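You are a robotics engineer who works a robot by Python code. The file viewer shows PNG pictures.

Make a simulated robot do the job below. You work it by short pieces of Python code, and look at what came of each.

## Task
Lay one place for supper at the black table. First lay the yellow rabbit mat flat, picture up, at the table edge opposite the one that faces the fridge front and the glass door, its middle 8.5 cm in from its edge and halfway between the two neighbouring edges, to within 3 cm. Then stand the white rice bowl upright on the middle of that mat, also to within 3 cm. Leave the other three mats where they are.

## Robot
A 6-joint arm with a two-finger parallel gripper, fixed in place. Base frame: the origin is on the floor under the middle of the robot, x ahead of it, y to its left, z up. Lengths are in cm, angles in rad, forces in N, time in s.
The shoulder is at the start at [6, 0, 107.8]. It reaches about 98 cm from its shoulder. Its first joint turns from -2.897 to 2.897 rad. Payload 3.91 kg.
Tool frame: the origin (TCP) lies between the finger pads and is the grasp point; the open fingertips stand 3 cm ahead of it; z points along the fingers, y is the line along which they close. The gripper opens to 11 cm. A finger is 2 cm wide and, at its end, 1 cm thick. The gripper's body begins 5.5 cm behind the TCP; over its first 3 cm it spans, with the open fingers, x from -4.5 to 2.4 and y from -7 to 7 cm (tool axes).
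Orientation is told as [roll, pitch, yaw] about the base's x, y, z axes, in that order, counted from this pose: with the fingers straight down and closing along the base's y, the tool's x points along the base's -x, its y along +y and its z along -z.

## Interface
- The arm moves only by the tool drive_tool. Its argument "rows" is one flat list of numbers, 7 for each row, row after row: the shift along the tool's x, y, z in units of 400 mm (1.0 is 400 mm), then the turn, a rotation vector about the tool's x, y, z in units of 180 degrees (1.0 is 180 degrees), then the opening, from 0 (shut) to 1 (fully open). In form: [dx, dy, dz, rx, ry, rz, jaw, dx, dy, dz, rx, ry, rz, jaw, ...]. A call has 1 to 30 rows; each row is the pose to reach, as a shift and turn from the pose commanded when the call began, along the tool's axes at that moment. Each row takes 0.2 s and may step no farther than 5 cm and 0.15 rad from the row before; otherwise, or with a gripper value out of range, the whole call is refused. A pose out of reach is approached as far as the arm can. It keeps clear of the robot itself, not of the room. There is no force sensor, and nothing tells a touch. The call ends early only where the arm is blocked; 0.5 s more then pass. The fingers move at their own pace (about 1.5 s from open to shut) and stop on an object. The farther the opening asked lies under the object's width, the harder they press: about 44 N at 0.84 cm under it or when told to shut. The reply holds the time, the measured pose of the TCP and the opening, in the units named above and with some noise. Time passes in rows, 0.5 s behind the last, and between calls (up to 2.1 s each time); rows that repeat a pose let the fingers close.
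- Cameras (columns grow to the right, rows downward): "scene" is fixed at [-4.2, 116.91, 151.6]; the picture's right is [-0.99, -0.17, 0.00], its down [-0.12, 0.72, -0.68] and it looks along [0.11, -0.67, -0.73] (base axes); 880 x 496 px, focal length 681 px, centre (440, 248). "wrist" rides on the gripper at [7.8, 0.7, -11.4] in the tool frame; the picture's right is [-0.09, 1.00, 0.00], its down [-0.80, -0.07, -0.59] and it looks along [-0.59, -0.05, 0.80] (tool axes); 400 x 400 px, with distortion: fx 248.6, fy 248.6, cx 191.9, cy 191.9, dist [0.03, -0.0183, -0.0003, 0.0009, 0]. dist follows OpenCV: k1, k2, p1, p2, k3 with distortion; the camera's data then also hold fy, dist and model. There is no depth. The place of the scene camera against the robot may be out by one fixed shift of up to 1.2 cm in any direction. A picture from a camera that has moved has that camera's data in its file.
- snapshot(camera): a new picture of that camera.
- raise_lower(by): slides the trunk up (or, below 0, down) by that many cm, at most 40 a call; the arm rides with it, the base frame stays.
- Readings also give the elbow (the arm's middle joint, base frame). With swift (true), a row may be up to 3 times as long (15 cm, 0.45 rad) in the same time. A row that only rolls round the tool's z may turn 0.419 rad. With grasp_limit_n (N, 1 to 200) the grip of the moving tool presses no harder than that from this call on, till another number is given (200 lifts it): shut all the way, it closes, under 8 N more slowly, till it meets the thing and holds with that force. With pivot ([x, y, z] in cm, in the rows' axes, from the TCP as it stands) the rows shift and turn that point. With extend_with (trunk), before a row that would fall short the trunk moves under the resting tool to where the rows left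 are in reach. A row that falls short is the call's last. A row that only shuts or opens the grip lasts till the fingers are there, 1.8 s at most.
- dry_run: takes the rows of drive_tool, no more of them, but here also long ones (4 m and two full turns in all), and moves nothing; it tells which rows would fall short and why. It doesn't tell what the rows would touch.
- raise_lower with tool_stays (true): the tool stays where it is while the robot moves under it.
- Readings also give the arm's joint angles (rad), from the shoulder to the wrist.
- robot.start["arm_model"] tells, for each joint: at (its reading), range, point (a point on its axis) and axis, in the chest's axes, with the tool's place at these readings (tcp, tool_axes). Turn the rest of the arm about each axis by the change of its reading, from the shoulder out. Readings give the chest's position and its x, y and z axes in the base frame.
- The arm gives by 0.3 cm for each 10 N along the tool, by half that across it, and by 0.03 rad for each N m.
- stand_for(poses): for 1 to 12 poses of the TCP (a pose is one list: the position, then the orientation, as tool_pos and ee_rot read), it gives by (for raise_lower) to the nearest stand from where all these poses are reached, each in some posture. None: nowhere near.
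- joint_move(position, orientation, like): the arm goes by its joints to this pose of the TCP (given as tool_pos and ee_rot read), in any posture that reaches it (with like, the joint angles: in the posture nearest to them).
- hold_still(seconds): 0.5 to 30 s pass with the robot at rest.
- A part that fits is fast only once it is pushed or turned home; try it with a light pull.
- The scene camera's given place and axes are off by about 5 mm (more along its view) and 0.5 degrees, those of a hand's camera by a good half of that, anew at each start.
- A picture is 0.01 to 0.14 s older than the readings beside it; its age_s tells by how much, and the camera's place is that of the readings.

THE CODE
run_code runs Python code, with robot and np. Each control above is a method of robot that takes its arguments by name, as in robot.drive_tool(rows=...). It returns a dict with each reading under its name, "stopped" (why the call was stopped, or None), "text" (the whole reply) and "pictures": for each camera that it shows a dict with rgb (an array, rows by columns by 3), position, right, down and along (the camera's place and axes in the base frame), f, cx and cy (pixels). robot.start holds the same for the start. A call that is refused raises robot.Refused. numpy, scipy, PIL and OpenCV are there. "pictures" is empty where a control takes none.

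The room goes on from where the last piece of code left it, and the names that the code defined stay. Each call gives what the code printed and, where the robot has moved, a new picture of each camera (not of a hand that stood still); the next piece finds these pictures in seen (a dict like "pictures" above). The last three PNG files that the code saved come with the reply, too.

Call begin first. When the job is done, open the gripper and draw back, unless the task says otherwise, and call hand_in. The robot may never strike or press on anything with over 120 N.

Request:
begin()

```text
The code runs in /workdir/runs/start0.
t: 0.0
tool_pos: [-24.52, 53.25, 98.87]
ee_rot: [0.0, 0.001, 0.001]
gripper_width: 10.99
joint angles: [-2.093, 0.686, 0.0, 1.463, 0.0, 0.993, 2.093]
elbow: [-7.96, 24.53, 136.49]
trunk travel left (down, up): [-50.3, 10.7]
chest position: [-0.02, -0.02, 107.87]
chest axes: [[1.0, 0.0003, 0.0002], [-0.0003, 1.0, -0.0001], [-0.0002, 0.0001, 1.0]]
at 0 s; pictures: scene, wrist
```

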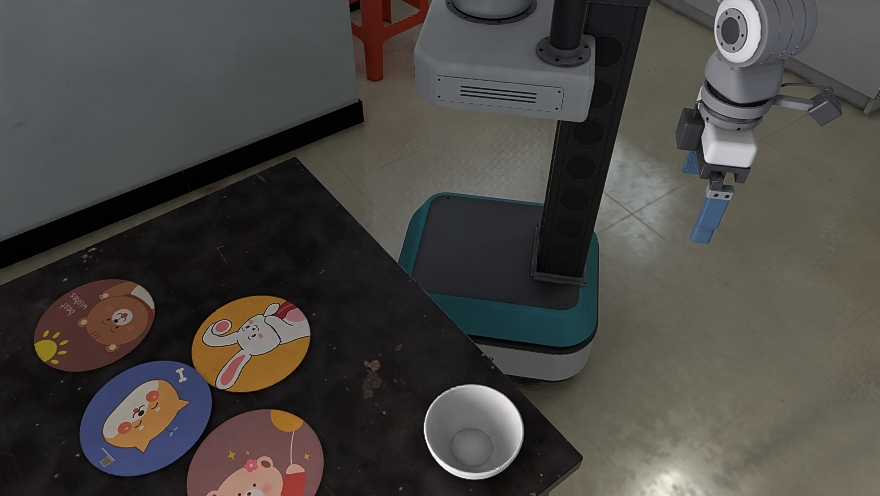

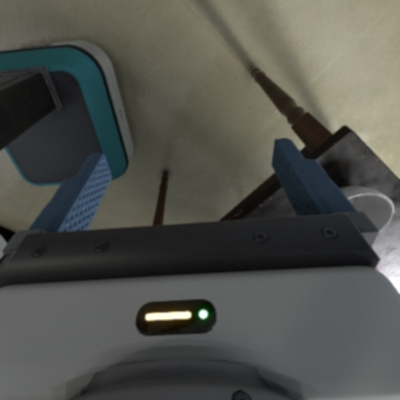

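```python
import numpy as np, cv2
from PIL import Image
s=robot.start
for k,v in s.items():
    if k!='pictures': print(k, v)
for c,p in s['pictures'].items():
    print(c,{k:(v if k!='rgb' else v.shape) for k,v in p.items()})
Image.fromarray(s['pictures']['scene']['rgb']).resize((1760,992),Image.LANCZOS).save('scene2.png')
```

```text
stopped None
text t: 0.0
tool_pos: [-24.52, 53.25, 98.87]
ee_rot: [0.0, 0.001, 0.001]
gripper_width: 10.99
joint angles: [-2.093, 0.686, 0.0, 1.463, 0.0, 0.993, 2.093]
elbow: [-7.96, 24.53, 136.49]
trunk travel left (down, up): [-50.3, 10.7]
chest position: [-0.02, -0.02, 107.87]
chest axes: [[1.0, 0.0003, 0.0002], [-0.0003, 1.0, -0.0001], [-0.0002, 0.0001, 1.0]]
t 0.0
tool_pos [-24.52, 53.25, 98.87]
ee_rot [0.0, 0.001, 0.001]
gripper_width 10.99
joint angles [-2.093, 0.686, 0.0, 1.463, 0.0, 0.993, 2.093]
elbow [-7.96, 24.53, 136.49]
trunk travel left (down, up) [-50.3, 10.7]
chest position [-0.02, -0.02, 107.87]
chest axes [[1.0, 0.0003, 0.0002], [-0.0003, 1.0, -0.0001], [-0.0002, 0.0001, 1.0]]
arm_model {'at': [-2.0923, 0.68522, 0.0, 1.46276, 0.0, 0.99362, 2.09195], 'range': [[-2.86234, 2.86234], [-1.46608, 2.05949], [0.0, 0.0], [0.03491, 2.56563], [-2.86234, 2.86234], [-2.00713, 2.00713], [-3.00197, 3.00197]], 'point': [[6.02, -0.01, -15.99], [6.02, -0.01, 0.01], [2.24, 6.57, 9.31], [-8.05, 24.47, 28.6], [-14.02, 34.87, 25.3], [-24.52, 53.15, 11.58], [-24.53, 53.15, 4.58]], 'axis': [[-0.0002, 0.0001, -1.0], [-0.867, -0.4982, 0.0001], [0.0, 0.0, 0.0], [-0.867, -0.4982, 0.0001], [-0.4176, 0.7266, -0.5455], [-0.867, -0.4983, 0.0], [-0.0001, 0.0001, -1.0]], 'slides': [False, False, False, False, False, False, False], 'tcp': [-24.53, 53.15, -8.92], 'tool_axes': [[-1.0, -0.0005, 0.0001], [-0.0005, 1.0, 0.0001], [-0.0001, 0.0001, -1.0]]}
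scene {'position': array([ -4.2 , 116.91, 151.6 ]), 'right': array([-0.9859, -0.1674,  0.    ]), 'down': array([-0.1228,  0.7229, -0.68  ]), 'along': array([ 0.1139, -0.6704, -0.7332]), 'f': 681.4, 'cx': 440.0, 'cy': 248.0, 'age_s': 0.117, 'rgb': (496, 880, 3)}
wrist {'position': array([-32.37,  53.95, 110.37]), 'right': array([0.0879, 0.9961, 0.    ]), 'down': array([ 0.8004, -0.0706,  0.5953]), 'along': array([ 0.5929, -0.0523, -0.8035]), 'f': 248.6, 'cx': 191.9, 'cy': 191.9, 'fy': 248.6, 'dist': array([ 0.03  , -0.0183, -0.0003,  0.0009,  0.    ]), 'model': 'radial', 'age_s': 0.034, 'rgb': (400, 400, 3)}
at 0 s; pictures: scene2.png
```

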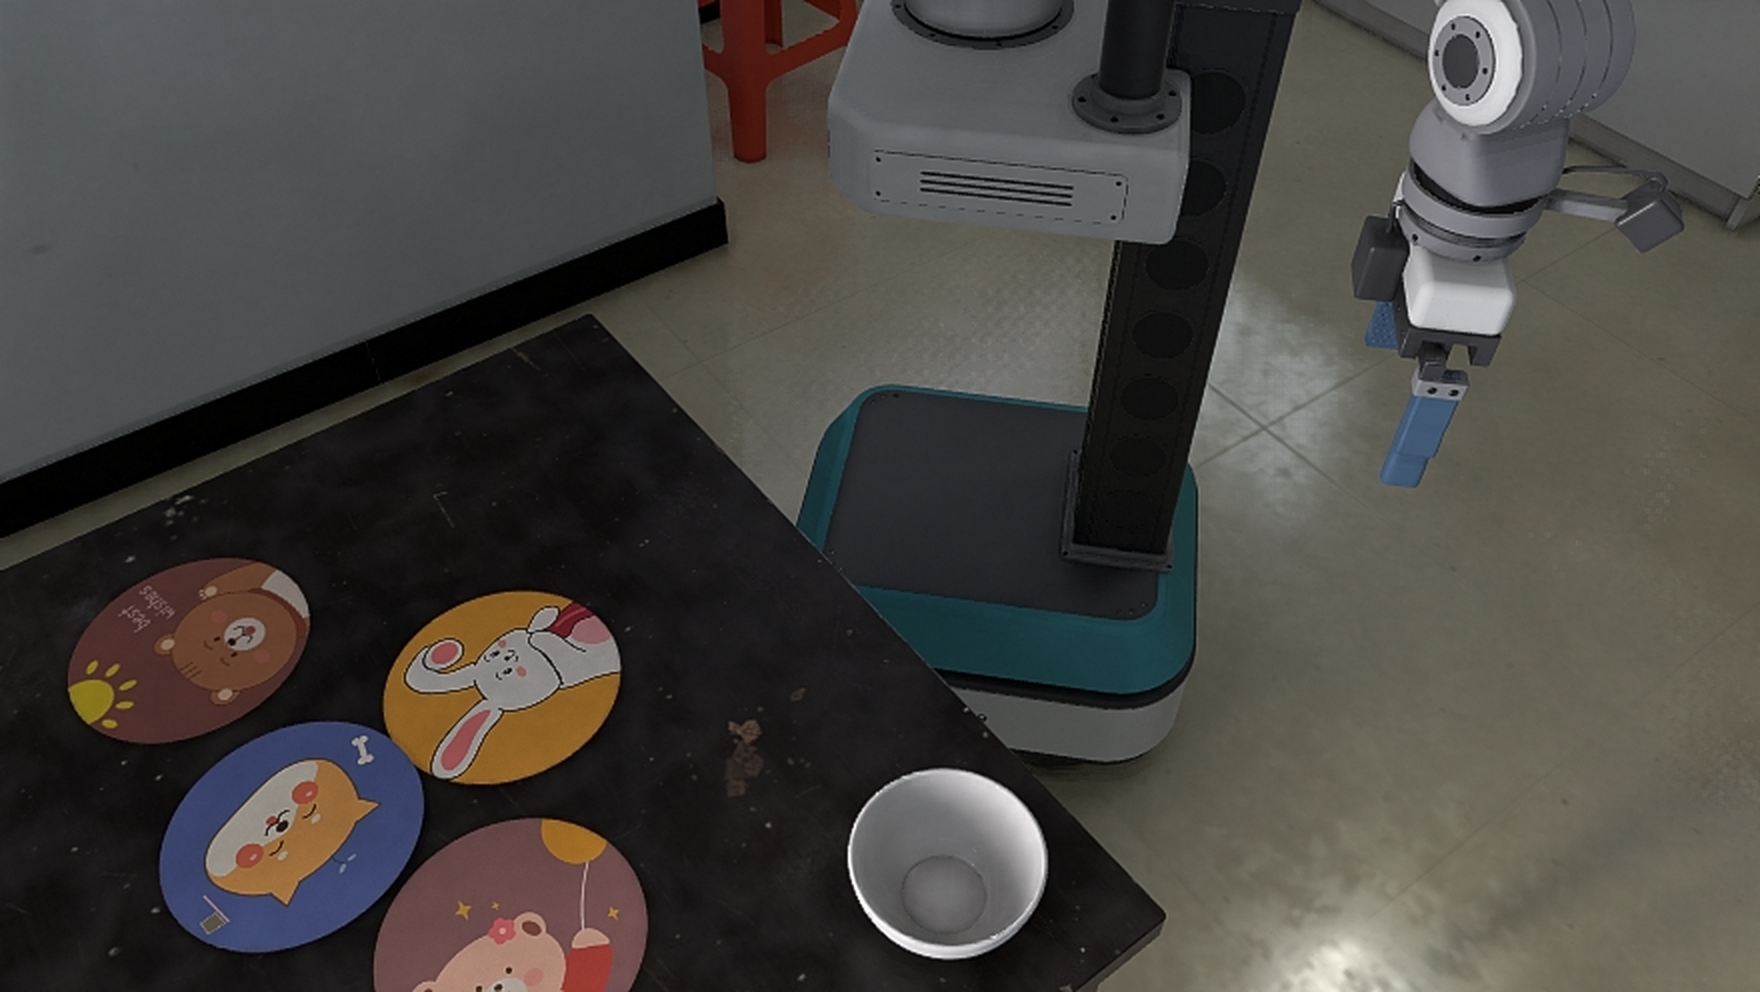

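```python
from scipy.spatial.transform import Rotation as Rot
def ray(p,u,v):
    if 'dist' in p:
        K=np.array([[p['f'],0,p['cx']],[0,p['fy'],p['cy']],[0,0,1.]])
        x,y=cv2.undistortPoints(np.array([[[u,v]]],float),K,np.array(p['dist'],float))[0,0]
    else:
        x,y=(u-p['cx'])/p['f'],(v-p['cy'])/p['f']
    d=x*np.array(p['right'])+y*np.array(p['down'])+np.array(p['along'])
    return np.array(p['position'],float), d/np.linalg.norm(d)
def onz(p,u,v,z):
    o,d=ray(p,u,v); return o+d*(z-o[2])/d[2]
def proj(p,X):
    X=np.atleast_2d(X)-np.array(p['position'])
    c=np.stack([X@p['right'],X@p['down'],X@p['along']],1)
    if 'dist' in p:
        K=np.array([[p['f'],0,p['cx']],[0,p['fy'],p['cy']],[0,0,1.]])
        return cv2.projectPoints(c,np.zeros(3),np.zeros(3),K,np.array(p['dist'],float))[0][:,0]
    return np.stack([c[:,0]/c[:,2]*p['f']+p['cx'],c[:,1]/c[:,2]*p['f']+p['cy']],1)
def tri(rs):
    A=np.zeros((3,3));b=np.zeros(3)
    for o,d in rs:
        M=np.eye(3)-np.outer(d,d);A+=M;b+=M@o
    X=np.linalg.solve(A,b)
    return X,[float(np.linalg.norm((np.eye(3)-np.outer(d,d))@(X-o))) for o,d in rs]
S0=robot.start['pictures']['scene'];W0=robot.start['pictures']['wrist']
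print(tri([ray(S0,582,458),ray(W0,346,126)]))
for z in (70,75,78):
    print(z,[np.round(onz(S0,u,v,z),1) for u,v in [(296,157),(582,458),(0,285),(540,496),(251,343),(473,432)]])
Image.fromarray(W0['rgb']).resize((1000,1000),Image.LANCZOS).save('w.png')
```

```text
(array([-15.11394729,  76.56519957,  72.67205577]), [0.0936211799147578, 0.09362117991474311])
70 [array([38.8, 24. , 70. ]), array([-15.4,  75.1,  70. ]), array([74.6, 61.5, 70. ]), array([-10.5,  81. ,  70. ]), array([32.3, 65.4, 70. ]), array([-1.3, 73.9, 70. ])]
75 [array([36.2, 29.7, 75. ]), array([-14.7,  77.7,  75. ]), array([69.8, 64.9, 75. ]), array([-10.1,  83.2,  75. ]), array([30.1, 68.5, 75. ]), array([-1.4, 76.5, 75. ])]
78 [array([34.6, 33.1, 78. ]), array([-14.3,  79.2,  78. ]), array([66.9, 66.9, 78. ]), array([-9.9, 84.5, 78. ]), array([28.7, 70.4, 78. ]), array([-1.6, 78.1, 78. ])]
at 0 s; pictures: w.png
```

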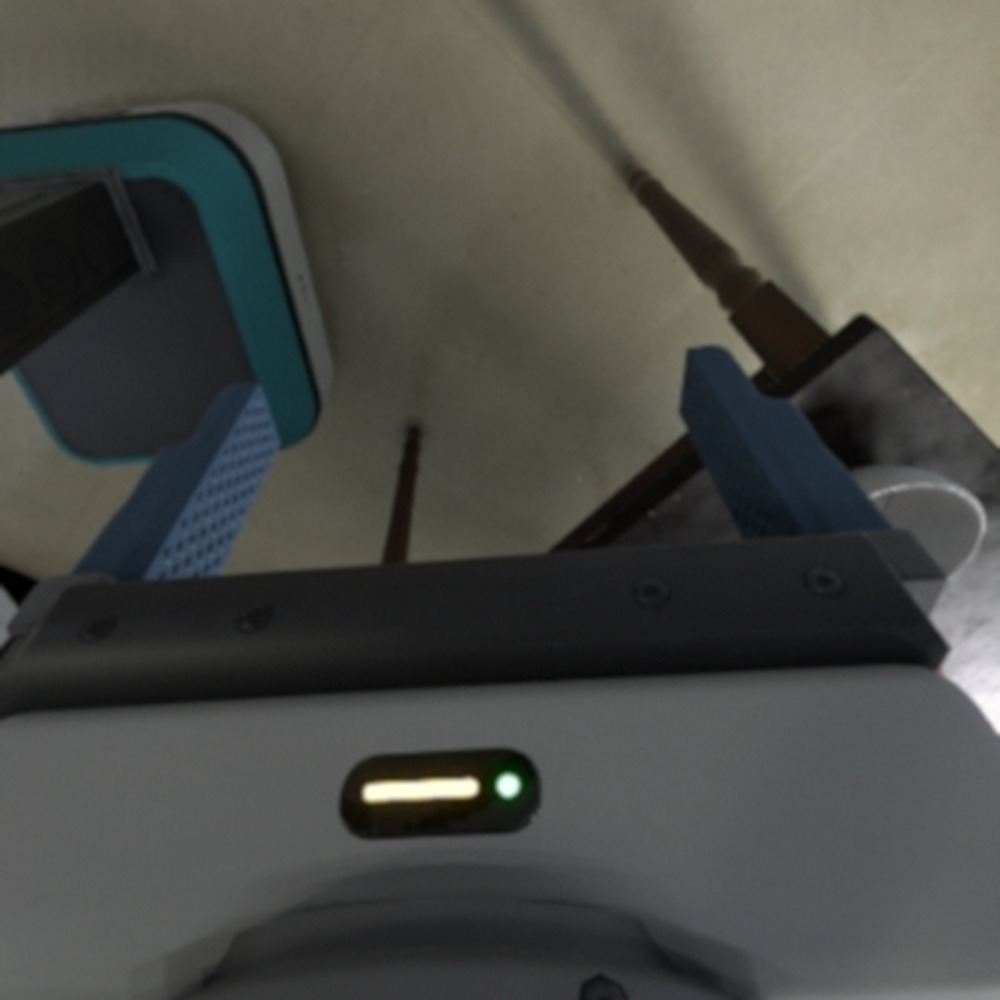

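```python
R0=np.diag([-1.,1,-1])
def Rof(rpy): return Rot.from_euler('xyz',rpy).as_matrix()@R0
def rpyof(R): return Rot.from_matrix(R@R0.T).as_euler('xyz')
class St: pass
st=St(); st.p=np.array(robot.start['tool_pos'],float); st.R=Rof(robot.start['ee_rot']); st.j=1.0; st.last=robot.start
def mkrows(way,step=3.0,astep=0.11,p0=None,R0_=None):
    p0=st.p if p0 is None else p0; Rb=st.R if R0_ is None else R0_
    rows=[];pp,RR,jj=p0,Rb,st.j
    for (p,R,j) in way:
        p=np.array(p,float)
        rv=Rot.from_matrix(RR.T@R).as_rotvec()
        n=max(1,int(np.ceil(max(np.linalg.norm(p-pp)/step,np.linalg.norm(rv)/astep)-1e-6)))
        for i in range(1,n+1):
            f=i/n
            rows.append((pp+(p-pp)*f,RR@Rot.from_rotvec(rv*f).as_matrix(),j))
        pp,RR,jj=p,R,j
    return rows
def enc(rows,p0,Rb):
    out=[]
    for p,R,j in rows:
        out+=list(Rb.T@(p-p0)/40)+list(Rot.from_matrix(Rb.T@R).as_rotvec()/np.pi)+[j]
    return [float(x) for x in out]
def show(r):
    print('t',r['t'],'pos',r['tool_pos'],'rot',r['ee_rot'],'w',r['gripper_width'],'q',r['joint angles'],'elb',r['elbow'],'trunk',r['trunk travel left (down, up)'],'stopped',r['stopped'])
def run(rows,verbose=True,**kw):
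    for i in range(0,len(rows),30):
        ch=rows[i:i+30]
        r=robot.drive_tool(rows=enc(ch,st.p,st.R),**kw); st.last=r
        st.j=ch[-1][2]
        if r['stopped']:
            st.p=np.array(r['tool_pos'],float); st.R=Rof(r['ee_rot']); print('STOPPED',r['text']); return r
        st.p,st.R=ch[-1][0],ch[-1][1]
    if verbose: show(r); print('   err',np.round(np.array(r['tool_pos'])-st.p,2),np.round(Rot.from_matrix(Rof(r['ee_rot'])@st.R.T).as_rotvec(),3))
    return r
def go(p=None,R=None,j=None,step=3.0,astep=0.11,verbose=True,**kw):
    return run(mkrows([(st.p if p is None else p,st.R if R is None else R,st.j if j is None else j)],step,astep),verbose,**kw)
def dry(way):
    r=robot.dry_run(rows=enc([(np.array(p,float),R,j) for p,R,j in way],st.p,st.R)); print(r['text']); return r
def Rlook(az,tilt):
    # tool z tilted by 'tilt' deg from straight down toward azimuth az; camera looks toward az
    return Rot.from_euler('z',az,degrees=True).as_matrix()@Rot.from_euler('y',-tilt,degrees=True).as_matrix()@R0
def snap(c='wrist'):
    return robot.snapshot(camera=c)['pictures'][c]
def save(p,name,k=2.5,rot=False,box=None,gain=1.0):
    a=p['rgb']
    if gain!=1: a=(255*(a/255.)**(1/gain)).astype(np.uint8)
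    im=Image.fromarray(a)
    if box: im=im.crop(box)
    im=im.resize((int(im.width*k),int(im.height*k)),Image.LANCZOS)
    if rot: im=im.rotate(180)
    im.save(name)
print([np.round(onz(S0,u,v,0),1) for u,v in [(362,124),(0,268),(870,114),(660,0),(375,80)]])
dry([([-24.5,53,118],st.R,1),([-24.5,53,118],Rlook(120,0),1),([-28,58,125],Rlook(120,65),1)])
```

```text
[array([ 57.8, -77.8,   0. ]), array([146.1,   8. ,   0. ]), array([-126.6, -115.3,    0. ]), array([ -54.1, -191.3,    0. ]), array([  59.7, -106.3,    0. ])]
would fall short: row 1, 2, 3 (row 1: the arm would meet the robot's body; short by 18.1 cm and 0.0 rad; no clear posture reaches the last pose from here; it does with the tool turned by [-0.105, 0.192, 0.471] rad about the base axes; with extend_with the robot looks for a place from which the rows are in reach)
at 0 s; pictures: scene, wrist
```

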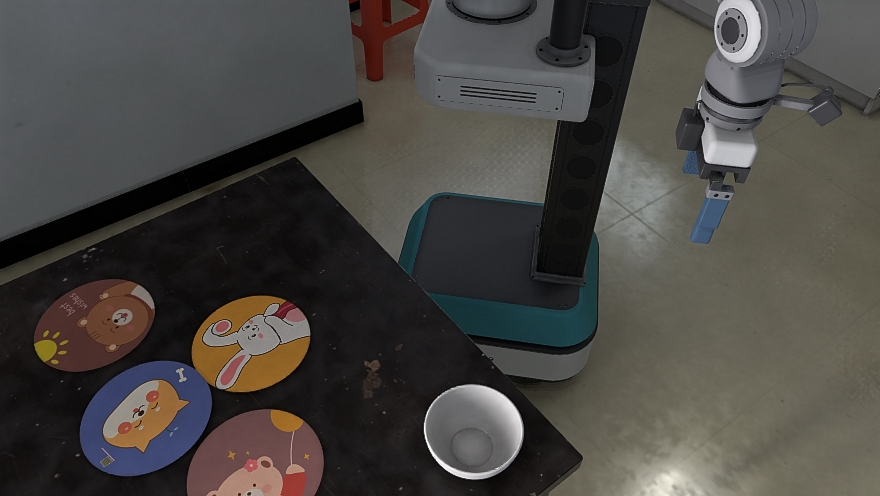

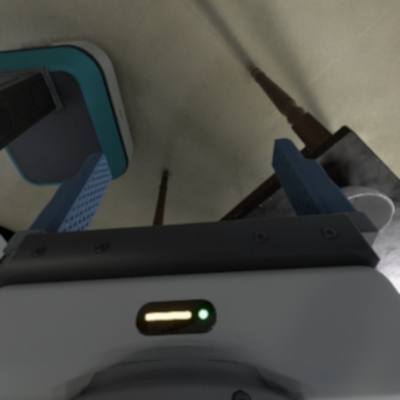

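```python
dry([([5,55,100],st.R,1),([10,55,115],Rlook(45,0),1),([10,55,120],Rlook(90,0),1),([5,60,125],Rlook(120,65),1),([0,55,125],Rlook(170,65),1)])
dry([([5,55,100],st.R,1),([10,55,115],Rlook(45,0),1),([20,55,125],Rlook(45,65),1),([25,45,125],Rlook(0,65),1),([40,20,125],Rlook(-45,65),1)])
```

```text
would fall short: row 1, 2, 3, 4, 5 (row 1: the arm would meet the robot's body; short by 28.1 cm and 0.0 rad; another posture of the arm reaches the last pose; with extend_with the robot looks for a place from which the rows are in reach)
would fall short: row 1, 2, 3, 4, 5 (row 1: the arm would meet the robot's body; short by 28.1 cm and 0.0 rad; another posture of the arm reaches the last pose; with extend_with the robot looks for a place from which the rows are in reach)
at 0 s; pictures: scene, wrist
```

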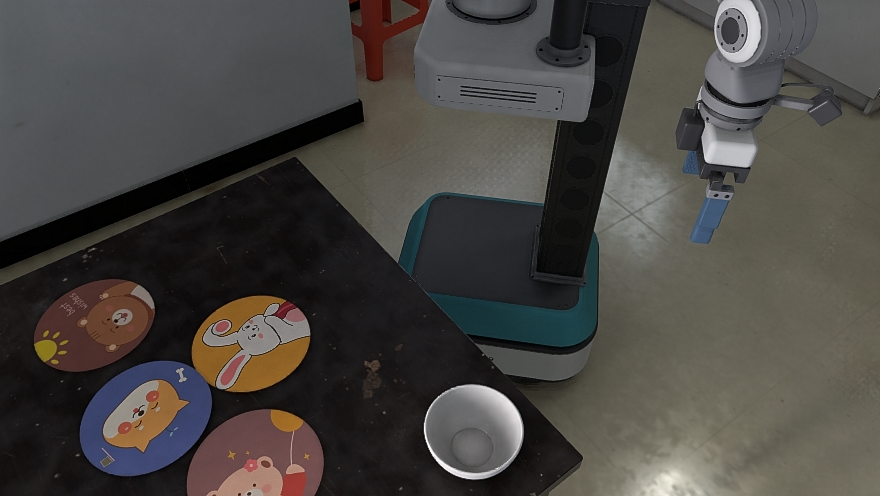

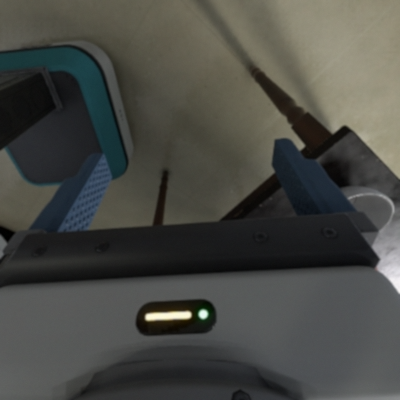

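```python
for d in [(5,0,0),(-5,0,0),(0,5,0),(0,-5,0),(0,0,5),(0,0,-5),(5,5,0),(30,12,0)]:
    print(d,end=' '); dry([(st.p+np.array(d),st.R,1)])
for a in (20,-20):
    print('yaw',a,end=' '); dry([(st.p,Rlook(a,0),1)])
print(robot.stand_for(poses=[[10,55,115,0,0,0.8],[30,68,76,0,0,0.8]]))
```

```text
(5, 0, 0) would fall short: row 1 (row 1: the arm would meet the robot's body; short by 3.6 cm and 0.0 rad; the last pose is in reach with the trunk moved by 5.0 cm; with extend_with the robot looks for a place from which the rows are in reach)
(-5, 0, 0) every row is in reach
(0, 5, 0) every row is in reach
(0, -5, 0) would fall short: row 1 (row 1: the arm would meet the robot's body; short by 4.4 cm and 0.0 rad; the last pose is in reach with the trunk moved by 10.0 cm; with extend_with the robot looks for a place from which the rows are in reach)
(0, 0, 5) would fall short: row 1 (row 1: the arm would meet the robot's body; short by 4.0 cm and 0.0 rad; the last pose is in reach with the trunk moved by 5.0 cm; with extend_with the robot looks for a place from which the rows are in reach)
(0, 0, -5) every row is in reach
(5, 5, 0) every row is in reach
(30, 12, 0) every row is in reach
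yaw 20 every row is in reach
yaw -20 every row is in reach
{'stopped': None, 'text': 'by: 0.0', 'by': 0.0, 'pictures': {}}
at 0 s; pictures: scene, wrist
```

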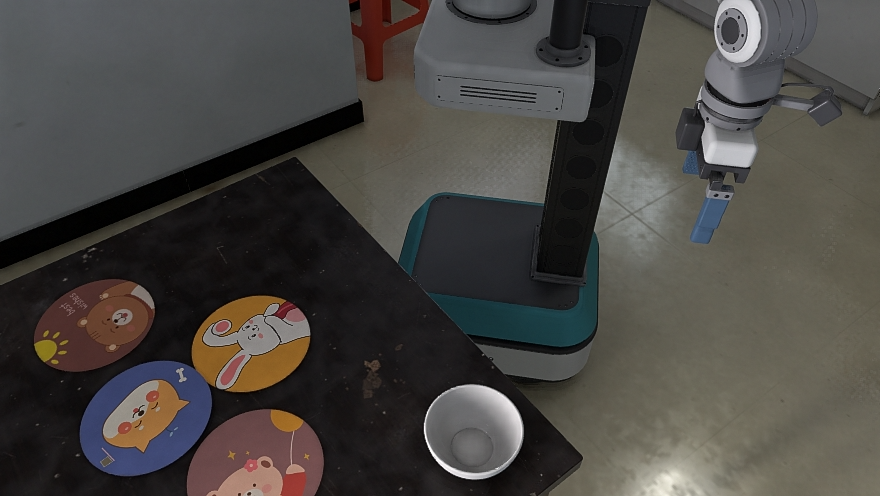

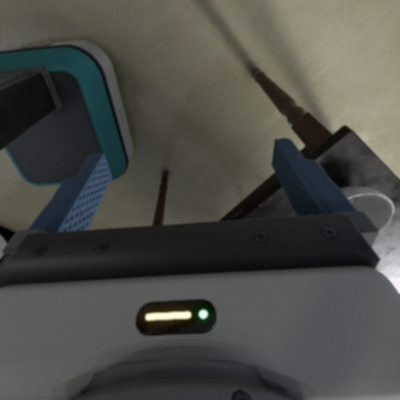

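```python
base=[([-15,62,99],st.R,1),([5.5,65,99],st.R,1),([30,58,99],Rlook(30,0),1)]
dry(base+[([35,50,115],Rlook(55,0),1)])
dry(base+[([35,50,115],Rlook(55,0),1),([40,55,125],Rlook(55,65),1)])
dry(base+[([35,50,115],Rlook(55,0),1),([40,55,125],Rlook(55,65),1),([25,62,125],Rlook(115,65),1),([15,60,122],Rlook(170,60),1)])
dry(base+[([35,50,115],Rlook(55,0),1),([40,55,125],Rlook(55,65),1),([50,40,125],Rlook(0,65),1),([50,25,125],Rlook(-50,60),1)])
```

```text
every row is in reach
would fall short: row 5 (row 5: the arm can't take that pose from this posture; short by 0.3 cm and 0.035 rad; another posture of the arm reaches the last pose; with extend_with the robot looks for a place from which the rows are in reach)
would fall short: row 5, 6 (row 5: the arm can't take that pose from this posture; short by 0.3 cm and 0.035 rad; another posture of the arm reaches the last pose; with extend_with the robot looks for a place from which the rows are in reach)
would fall short: row 5 (row 5: the arm can't take that pose from this posture; short by 0.3 cm and 0.035 rad; another posture of the arm reaches the last pose; with extend_with the robot looks for a place from which the rows are in reach)
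at 0 s; pictures: scene, wrist
```

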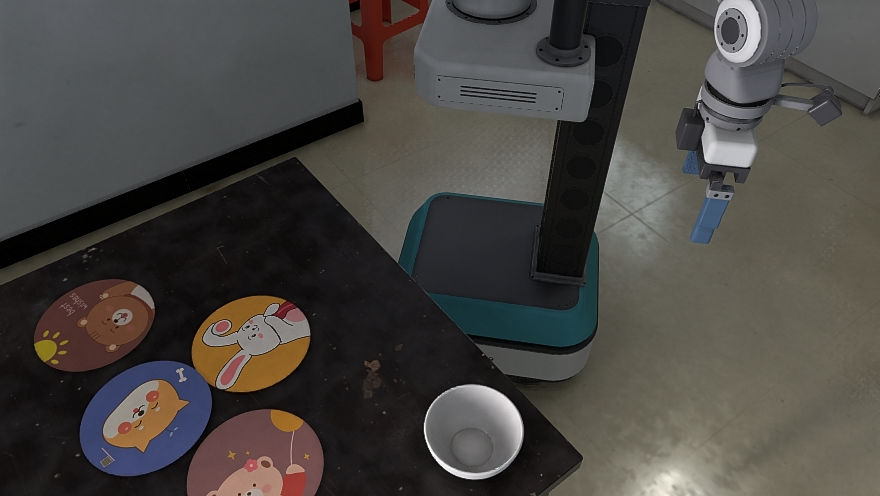

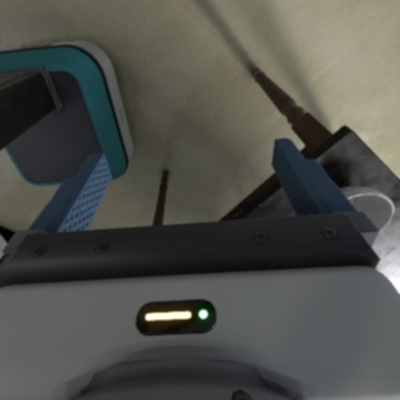

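```python
r=run(mkrows(base+[([30,50,115],Rlook(55,0),1)]))
P={}
P['a']=snap(); save(P['a'],'a.png',rot=True)
```

```text
t 6.0 pos [29.96, 50.14, 115.24] rot [0.001, 0.002, 0.962] w 10.99 q [-1.124, 0.4, 0.0, 1.477, 0.003, 1.267, 0.161] elb [14.3, 17.41, 143.31] trunk [-50.3, 10.7] stopped None
   err [-0.04  0.14  0.24] [-0.001  0.002  0.002]
at 6 s; pictures: scene, wrist, a.png
```

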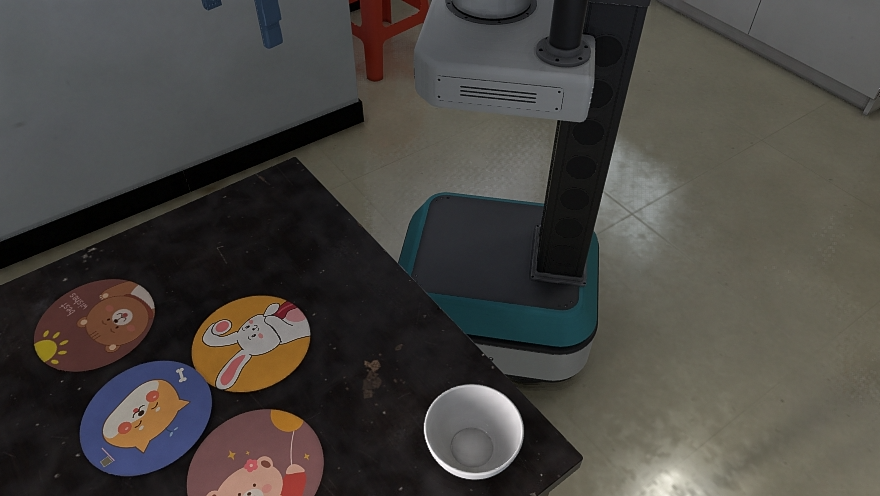

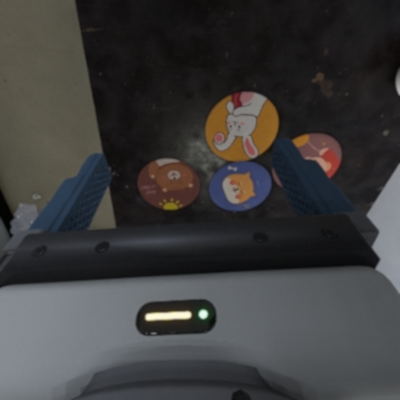

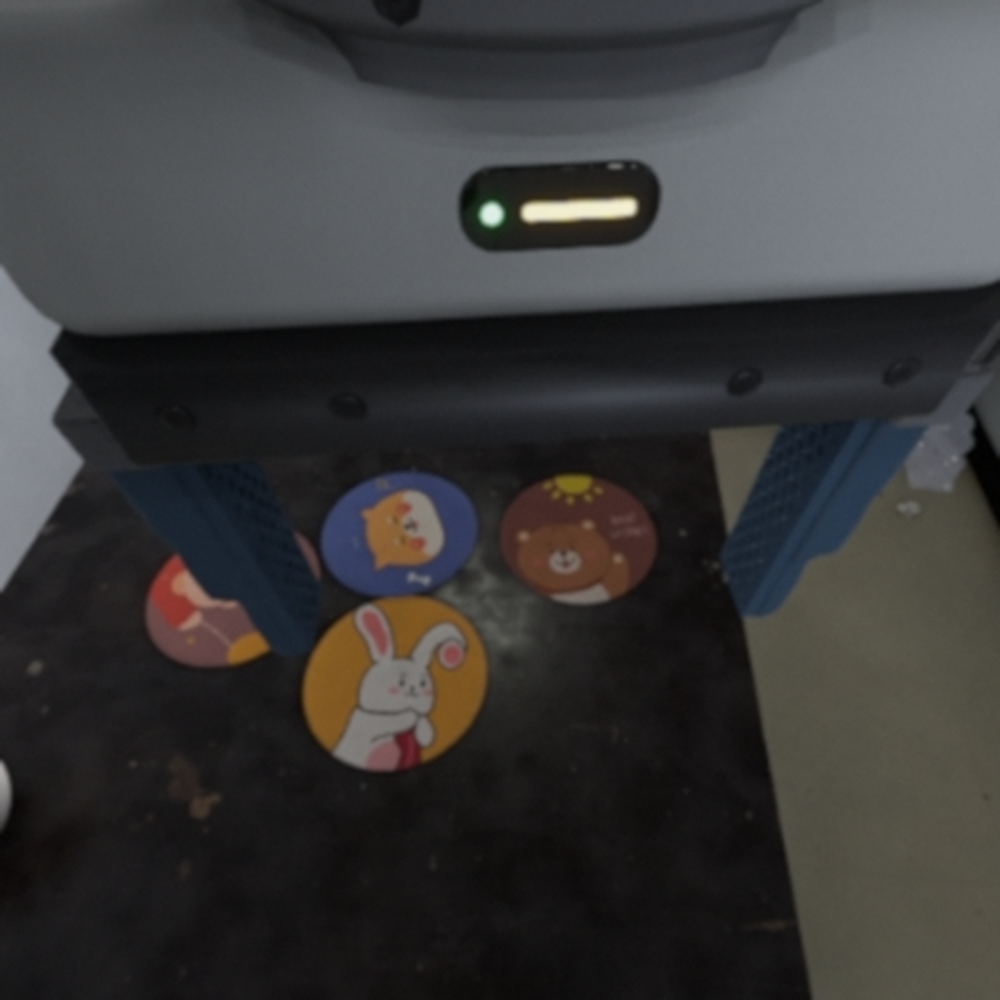

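```python
dry([([35,55,120],Rlook(50,50),1),([28,60,120],Rlook(110,55),1),([20,58,120],Rlook(165,55),1)])
r=go([35,55,120],Rlook(50,50))
P['b']=snap(); save(P['b'],'b.png',rot=True,gain=1.3)
```

```text
every row is in reach
t 8.1 pos [35.09, 55.03, 120.21] rot [0.003, -0.87, 0.868] w 10.99 q [-1.155, 0.211, 0.0, 1.813, -0.693, 0.344, 0.852] elb [11.02, 10.87, 146.35] trunk [-50.3, 10.7] stopped None
   err [0.09 0.03 0.21] [-0.001  0.003 -0.002]
at 8 s; pictures: scene, wrist, b.png
```

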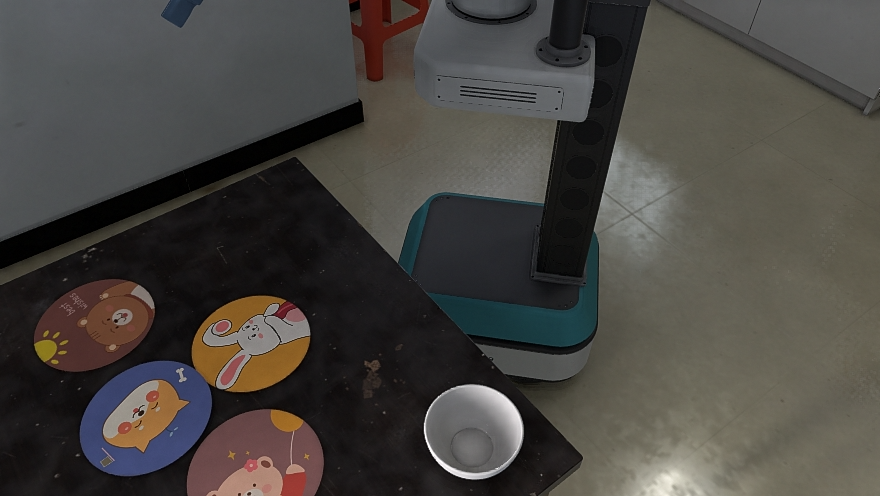

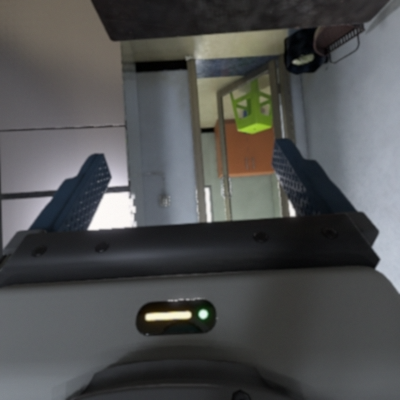

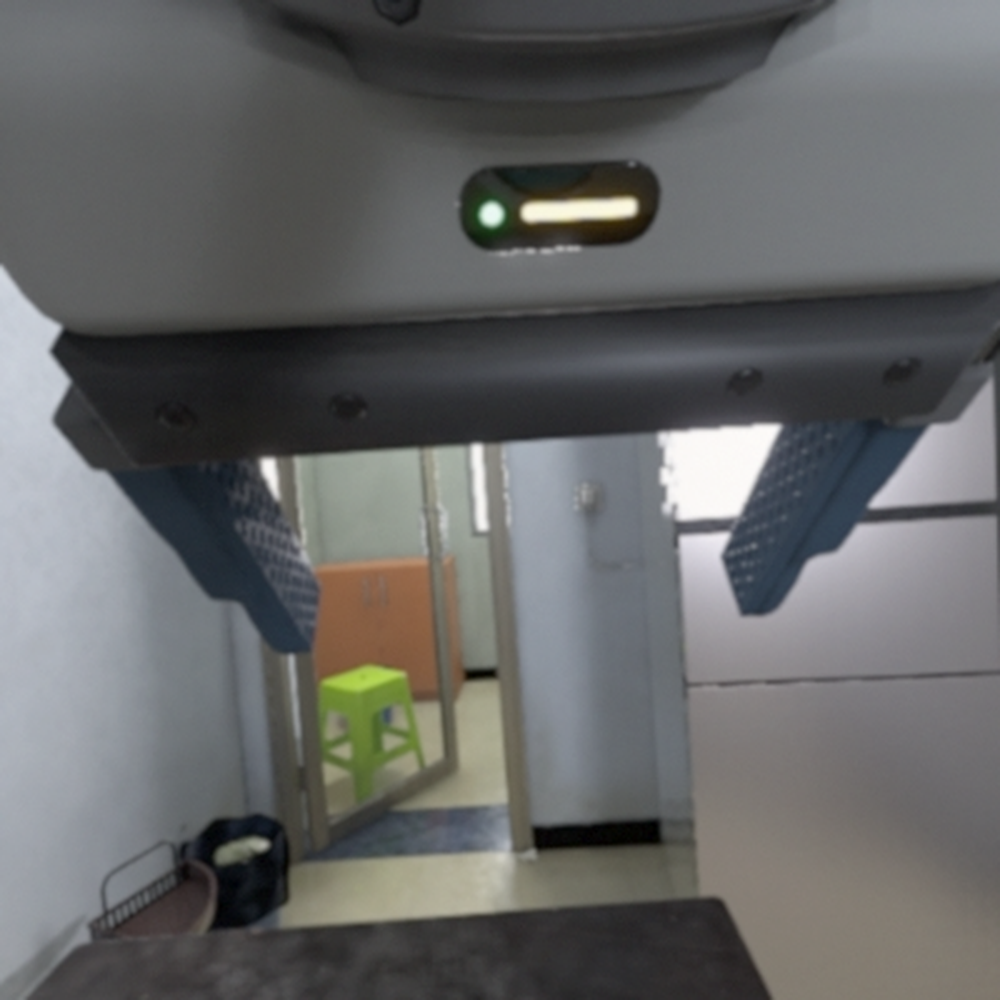

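```python
r=go([38,50,120],Rlook(20,50))
P['c']=snap(); save(P['c'],'c.png',rot=True,gain=1.3)
dry([([30,45,112],Rlook(45,0),1),([28,28,105],Rlook(45,0),1)])
```

```text
t 9.6 pos [37.91, 49.99, 120.1] rot [-0.004, -0.875, 0.353] w 10.99 q [-1.204, 0.23, 0.0, 1.787, -1.014, 0.752, 1.499] elb [10.67, 11.89, 145.99] trunk [-50.3, 10.7] stopped None
   err [-0.09 -0.01  0.1 ] [-0.002 -0.003  0.001]
every row is in reach
at 10 s; pictures: scene, wrist, c.png
```

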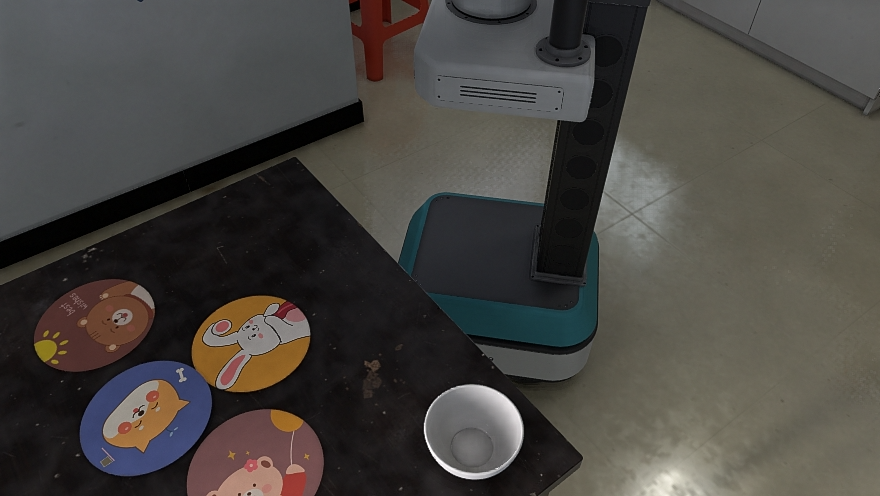

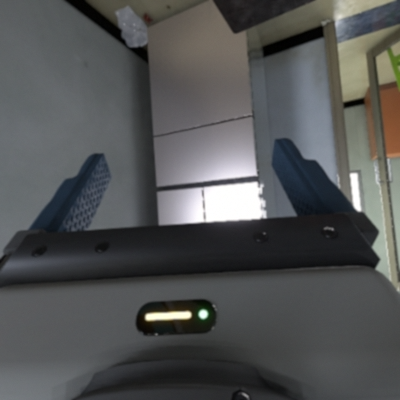

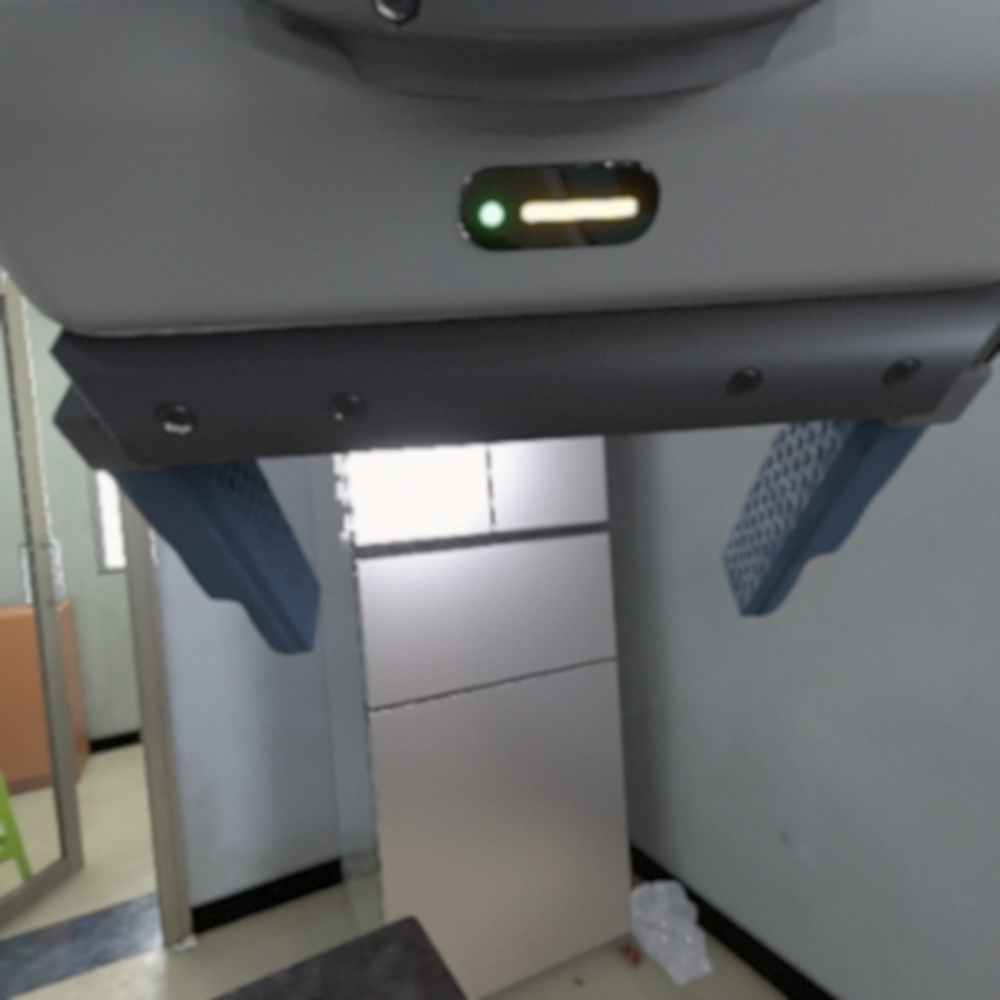

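```python
r=run(mkrows([([30,45,112],Rlook(45,0),1),([30,26,102],Rlook(45,0),1)]))
robot.hold_still(seconds=0.5)
P['d']=snap(); save(P['d'],'d.png',gain=1.3)
r=go([24,56,96],Rlook(45,0)); robot.hold_still(seconds=0.5)
P['e']=snap(); save(P['e'],'e.png',gain=1.3)
dry([([5,68,100],Rlook(90,0),1),([-8,68,100],Rlook(120,0),1)])
```

```text
t 13.5 pos [29.9, 25.84, 102.21] rot [0.001, -0.008, 0.784] w 10.99 q [-0.824, 0.089, 0.0, 2.311, 0.0, 0.735, 0.038] elb [11.0, 5.46, 147.37] trunk [-50.3, 10.7] stopped None
   err [-0.1  -0.16  0.21] [ 0.006 -0.005 -0.001]
t 16.6 pos [24.0, 55.9, 96.11] rot [-0.003, -0.004, 0.782] w 10.99 q [-1.26, 0.663, 0.0, 1.588, -0.005, 0.888, 0.48] elb [14.45, 26.6, 136.9] trunk [-50.3, 10.7] stopped None
   err [ 0.   -0.1   0.11] [ 0.001 -0.005 -0.003]
every row is in reach
at 17 s; pictures: scene, wrist, d.png, e.png
```

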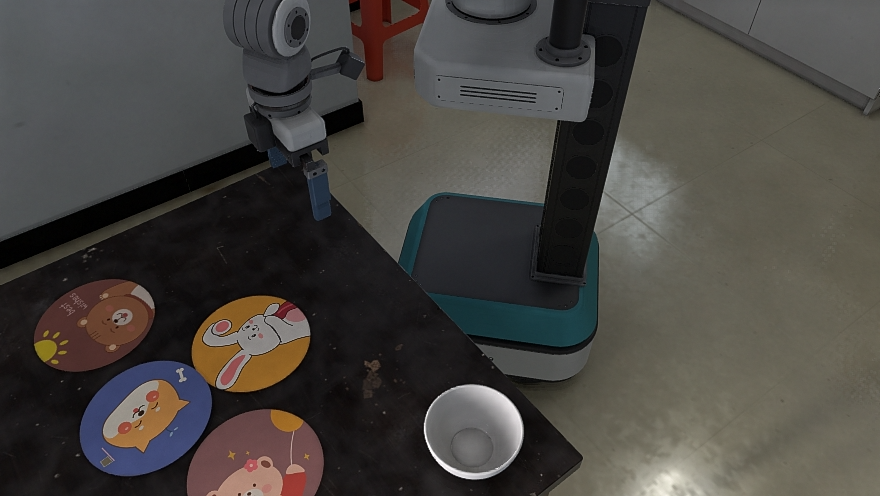

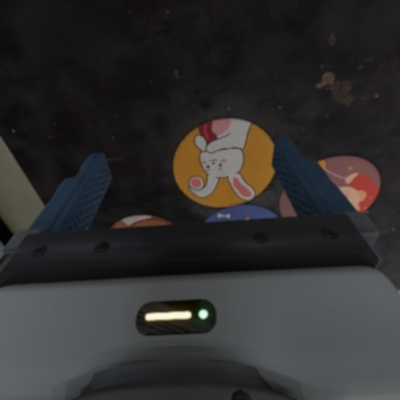

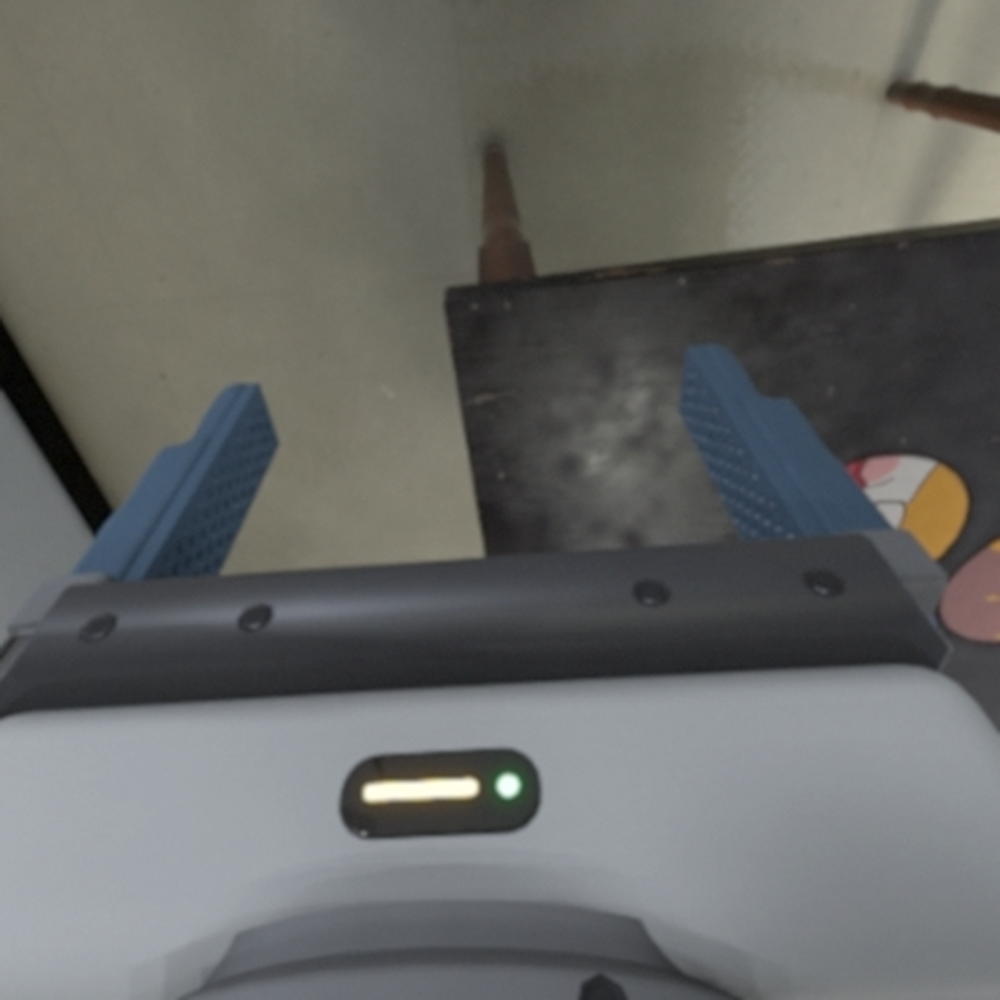

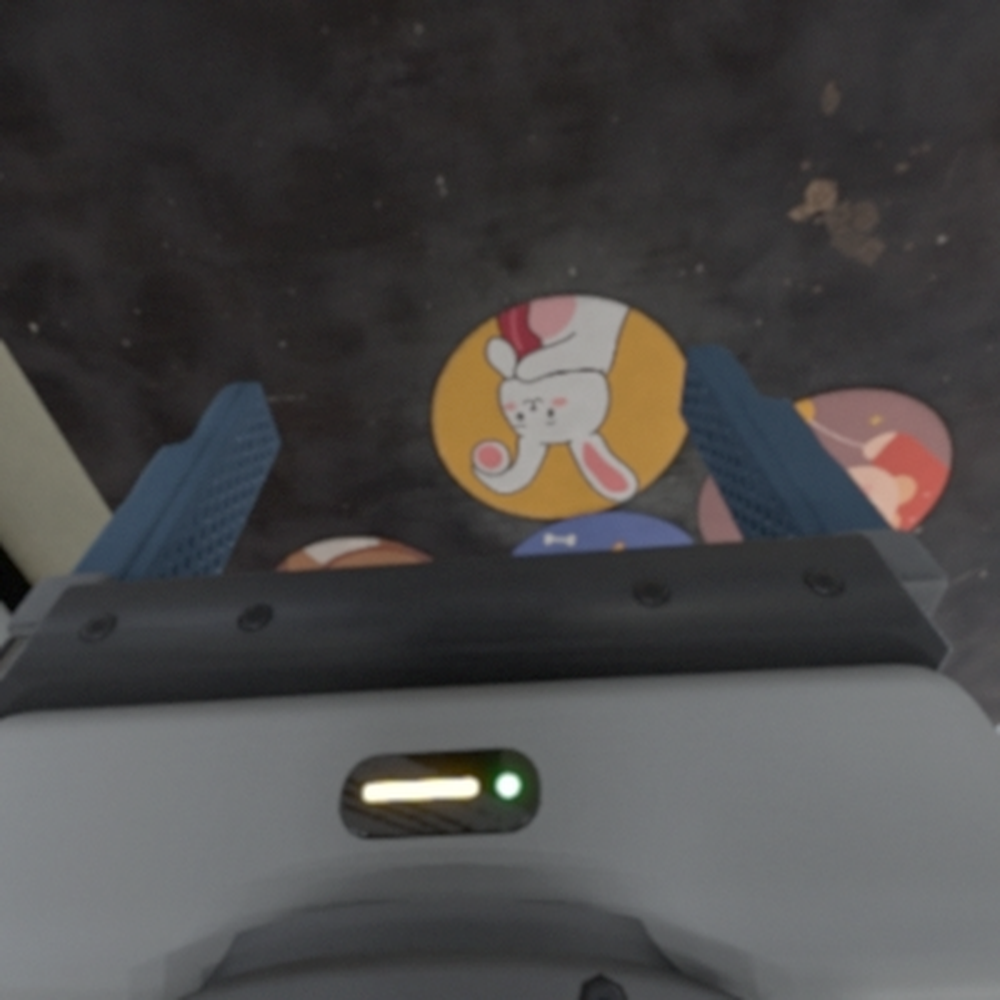

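```python
r=go([38,60,96],Rlook(135,0)); robot.hold_still(seconds=0.5)
P['f']=snap(); save(P['f'],'f.png',gain=1.3)
r=go([6,68,100],Rlook(135,0)); robot.hold_still(seconds=0.5)
P['g']=snap(); save(P['g'],'g.png',gain=1.3)
r=go([-8,68,100],Rlook(60,0)); robot.hold_still(seconds=0.5)
P['h']=snap(); save(P['h'],'h.png',gain=1.3)
```

```text
t 20.4 pos [38.09, 59.85, 96.19] rot [0.004, 0.003, 2.354] w 10.99 q [-1.08, 0.887, 0.0, 1.161, 0.0, 1.1, -1.274] elb [21.7, 29.22, 130.19] trunk [-50.3, 10.7] stopped None
   err [ 0.09 -0.15  0.19] [-0.005  0.001 -0.002]
t 23.8 pos [6.09, 67.85, 100.07] rot [0.0, 0.001, 2.352] w 10.99 q [-1.569, 0.845, 0.0, 1.127, -0.002, 1.173, -0.78] elb [6.02, 32.34, 131.66] trunk [-50.3, 10.7] stopped None
   err [ 0.09 -0.15  0.07] [-0.001 -0.001 -0.004]
t 27.2 pos [-8.11, 68.01, 100.15] rot [-0.002, -0.001, 1.047] w 10.99 q [-1.775, 0.89, 0.0, 1.038, -0.003, 1.215, 0.73] elb [-0.97, 33.23, 130.32] trunk [-50.3, 10.7] stopped None
   err [-0.11  0.01  0.15] [-0.    -0.002 -0.   ]
at 28 s; pictures: scene, wrist, f.png, g.png, h.png
```

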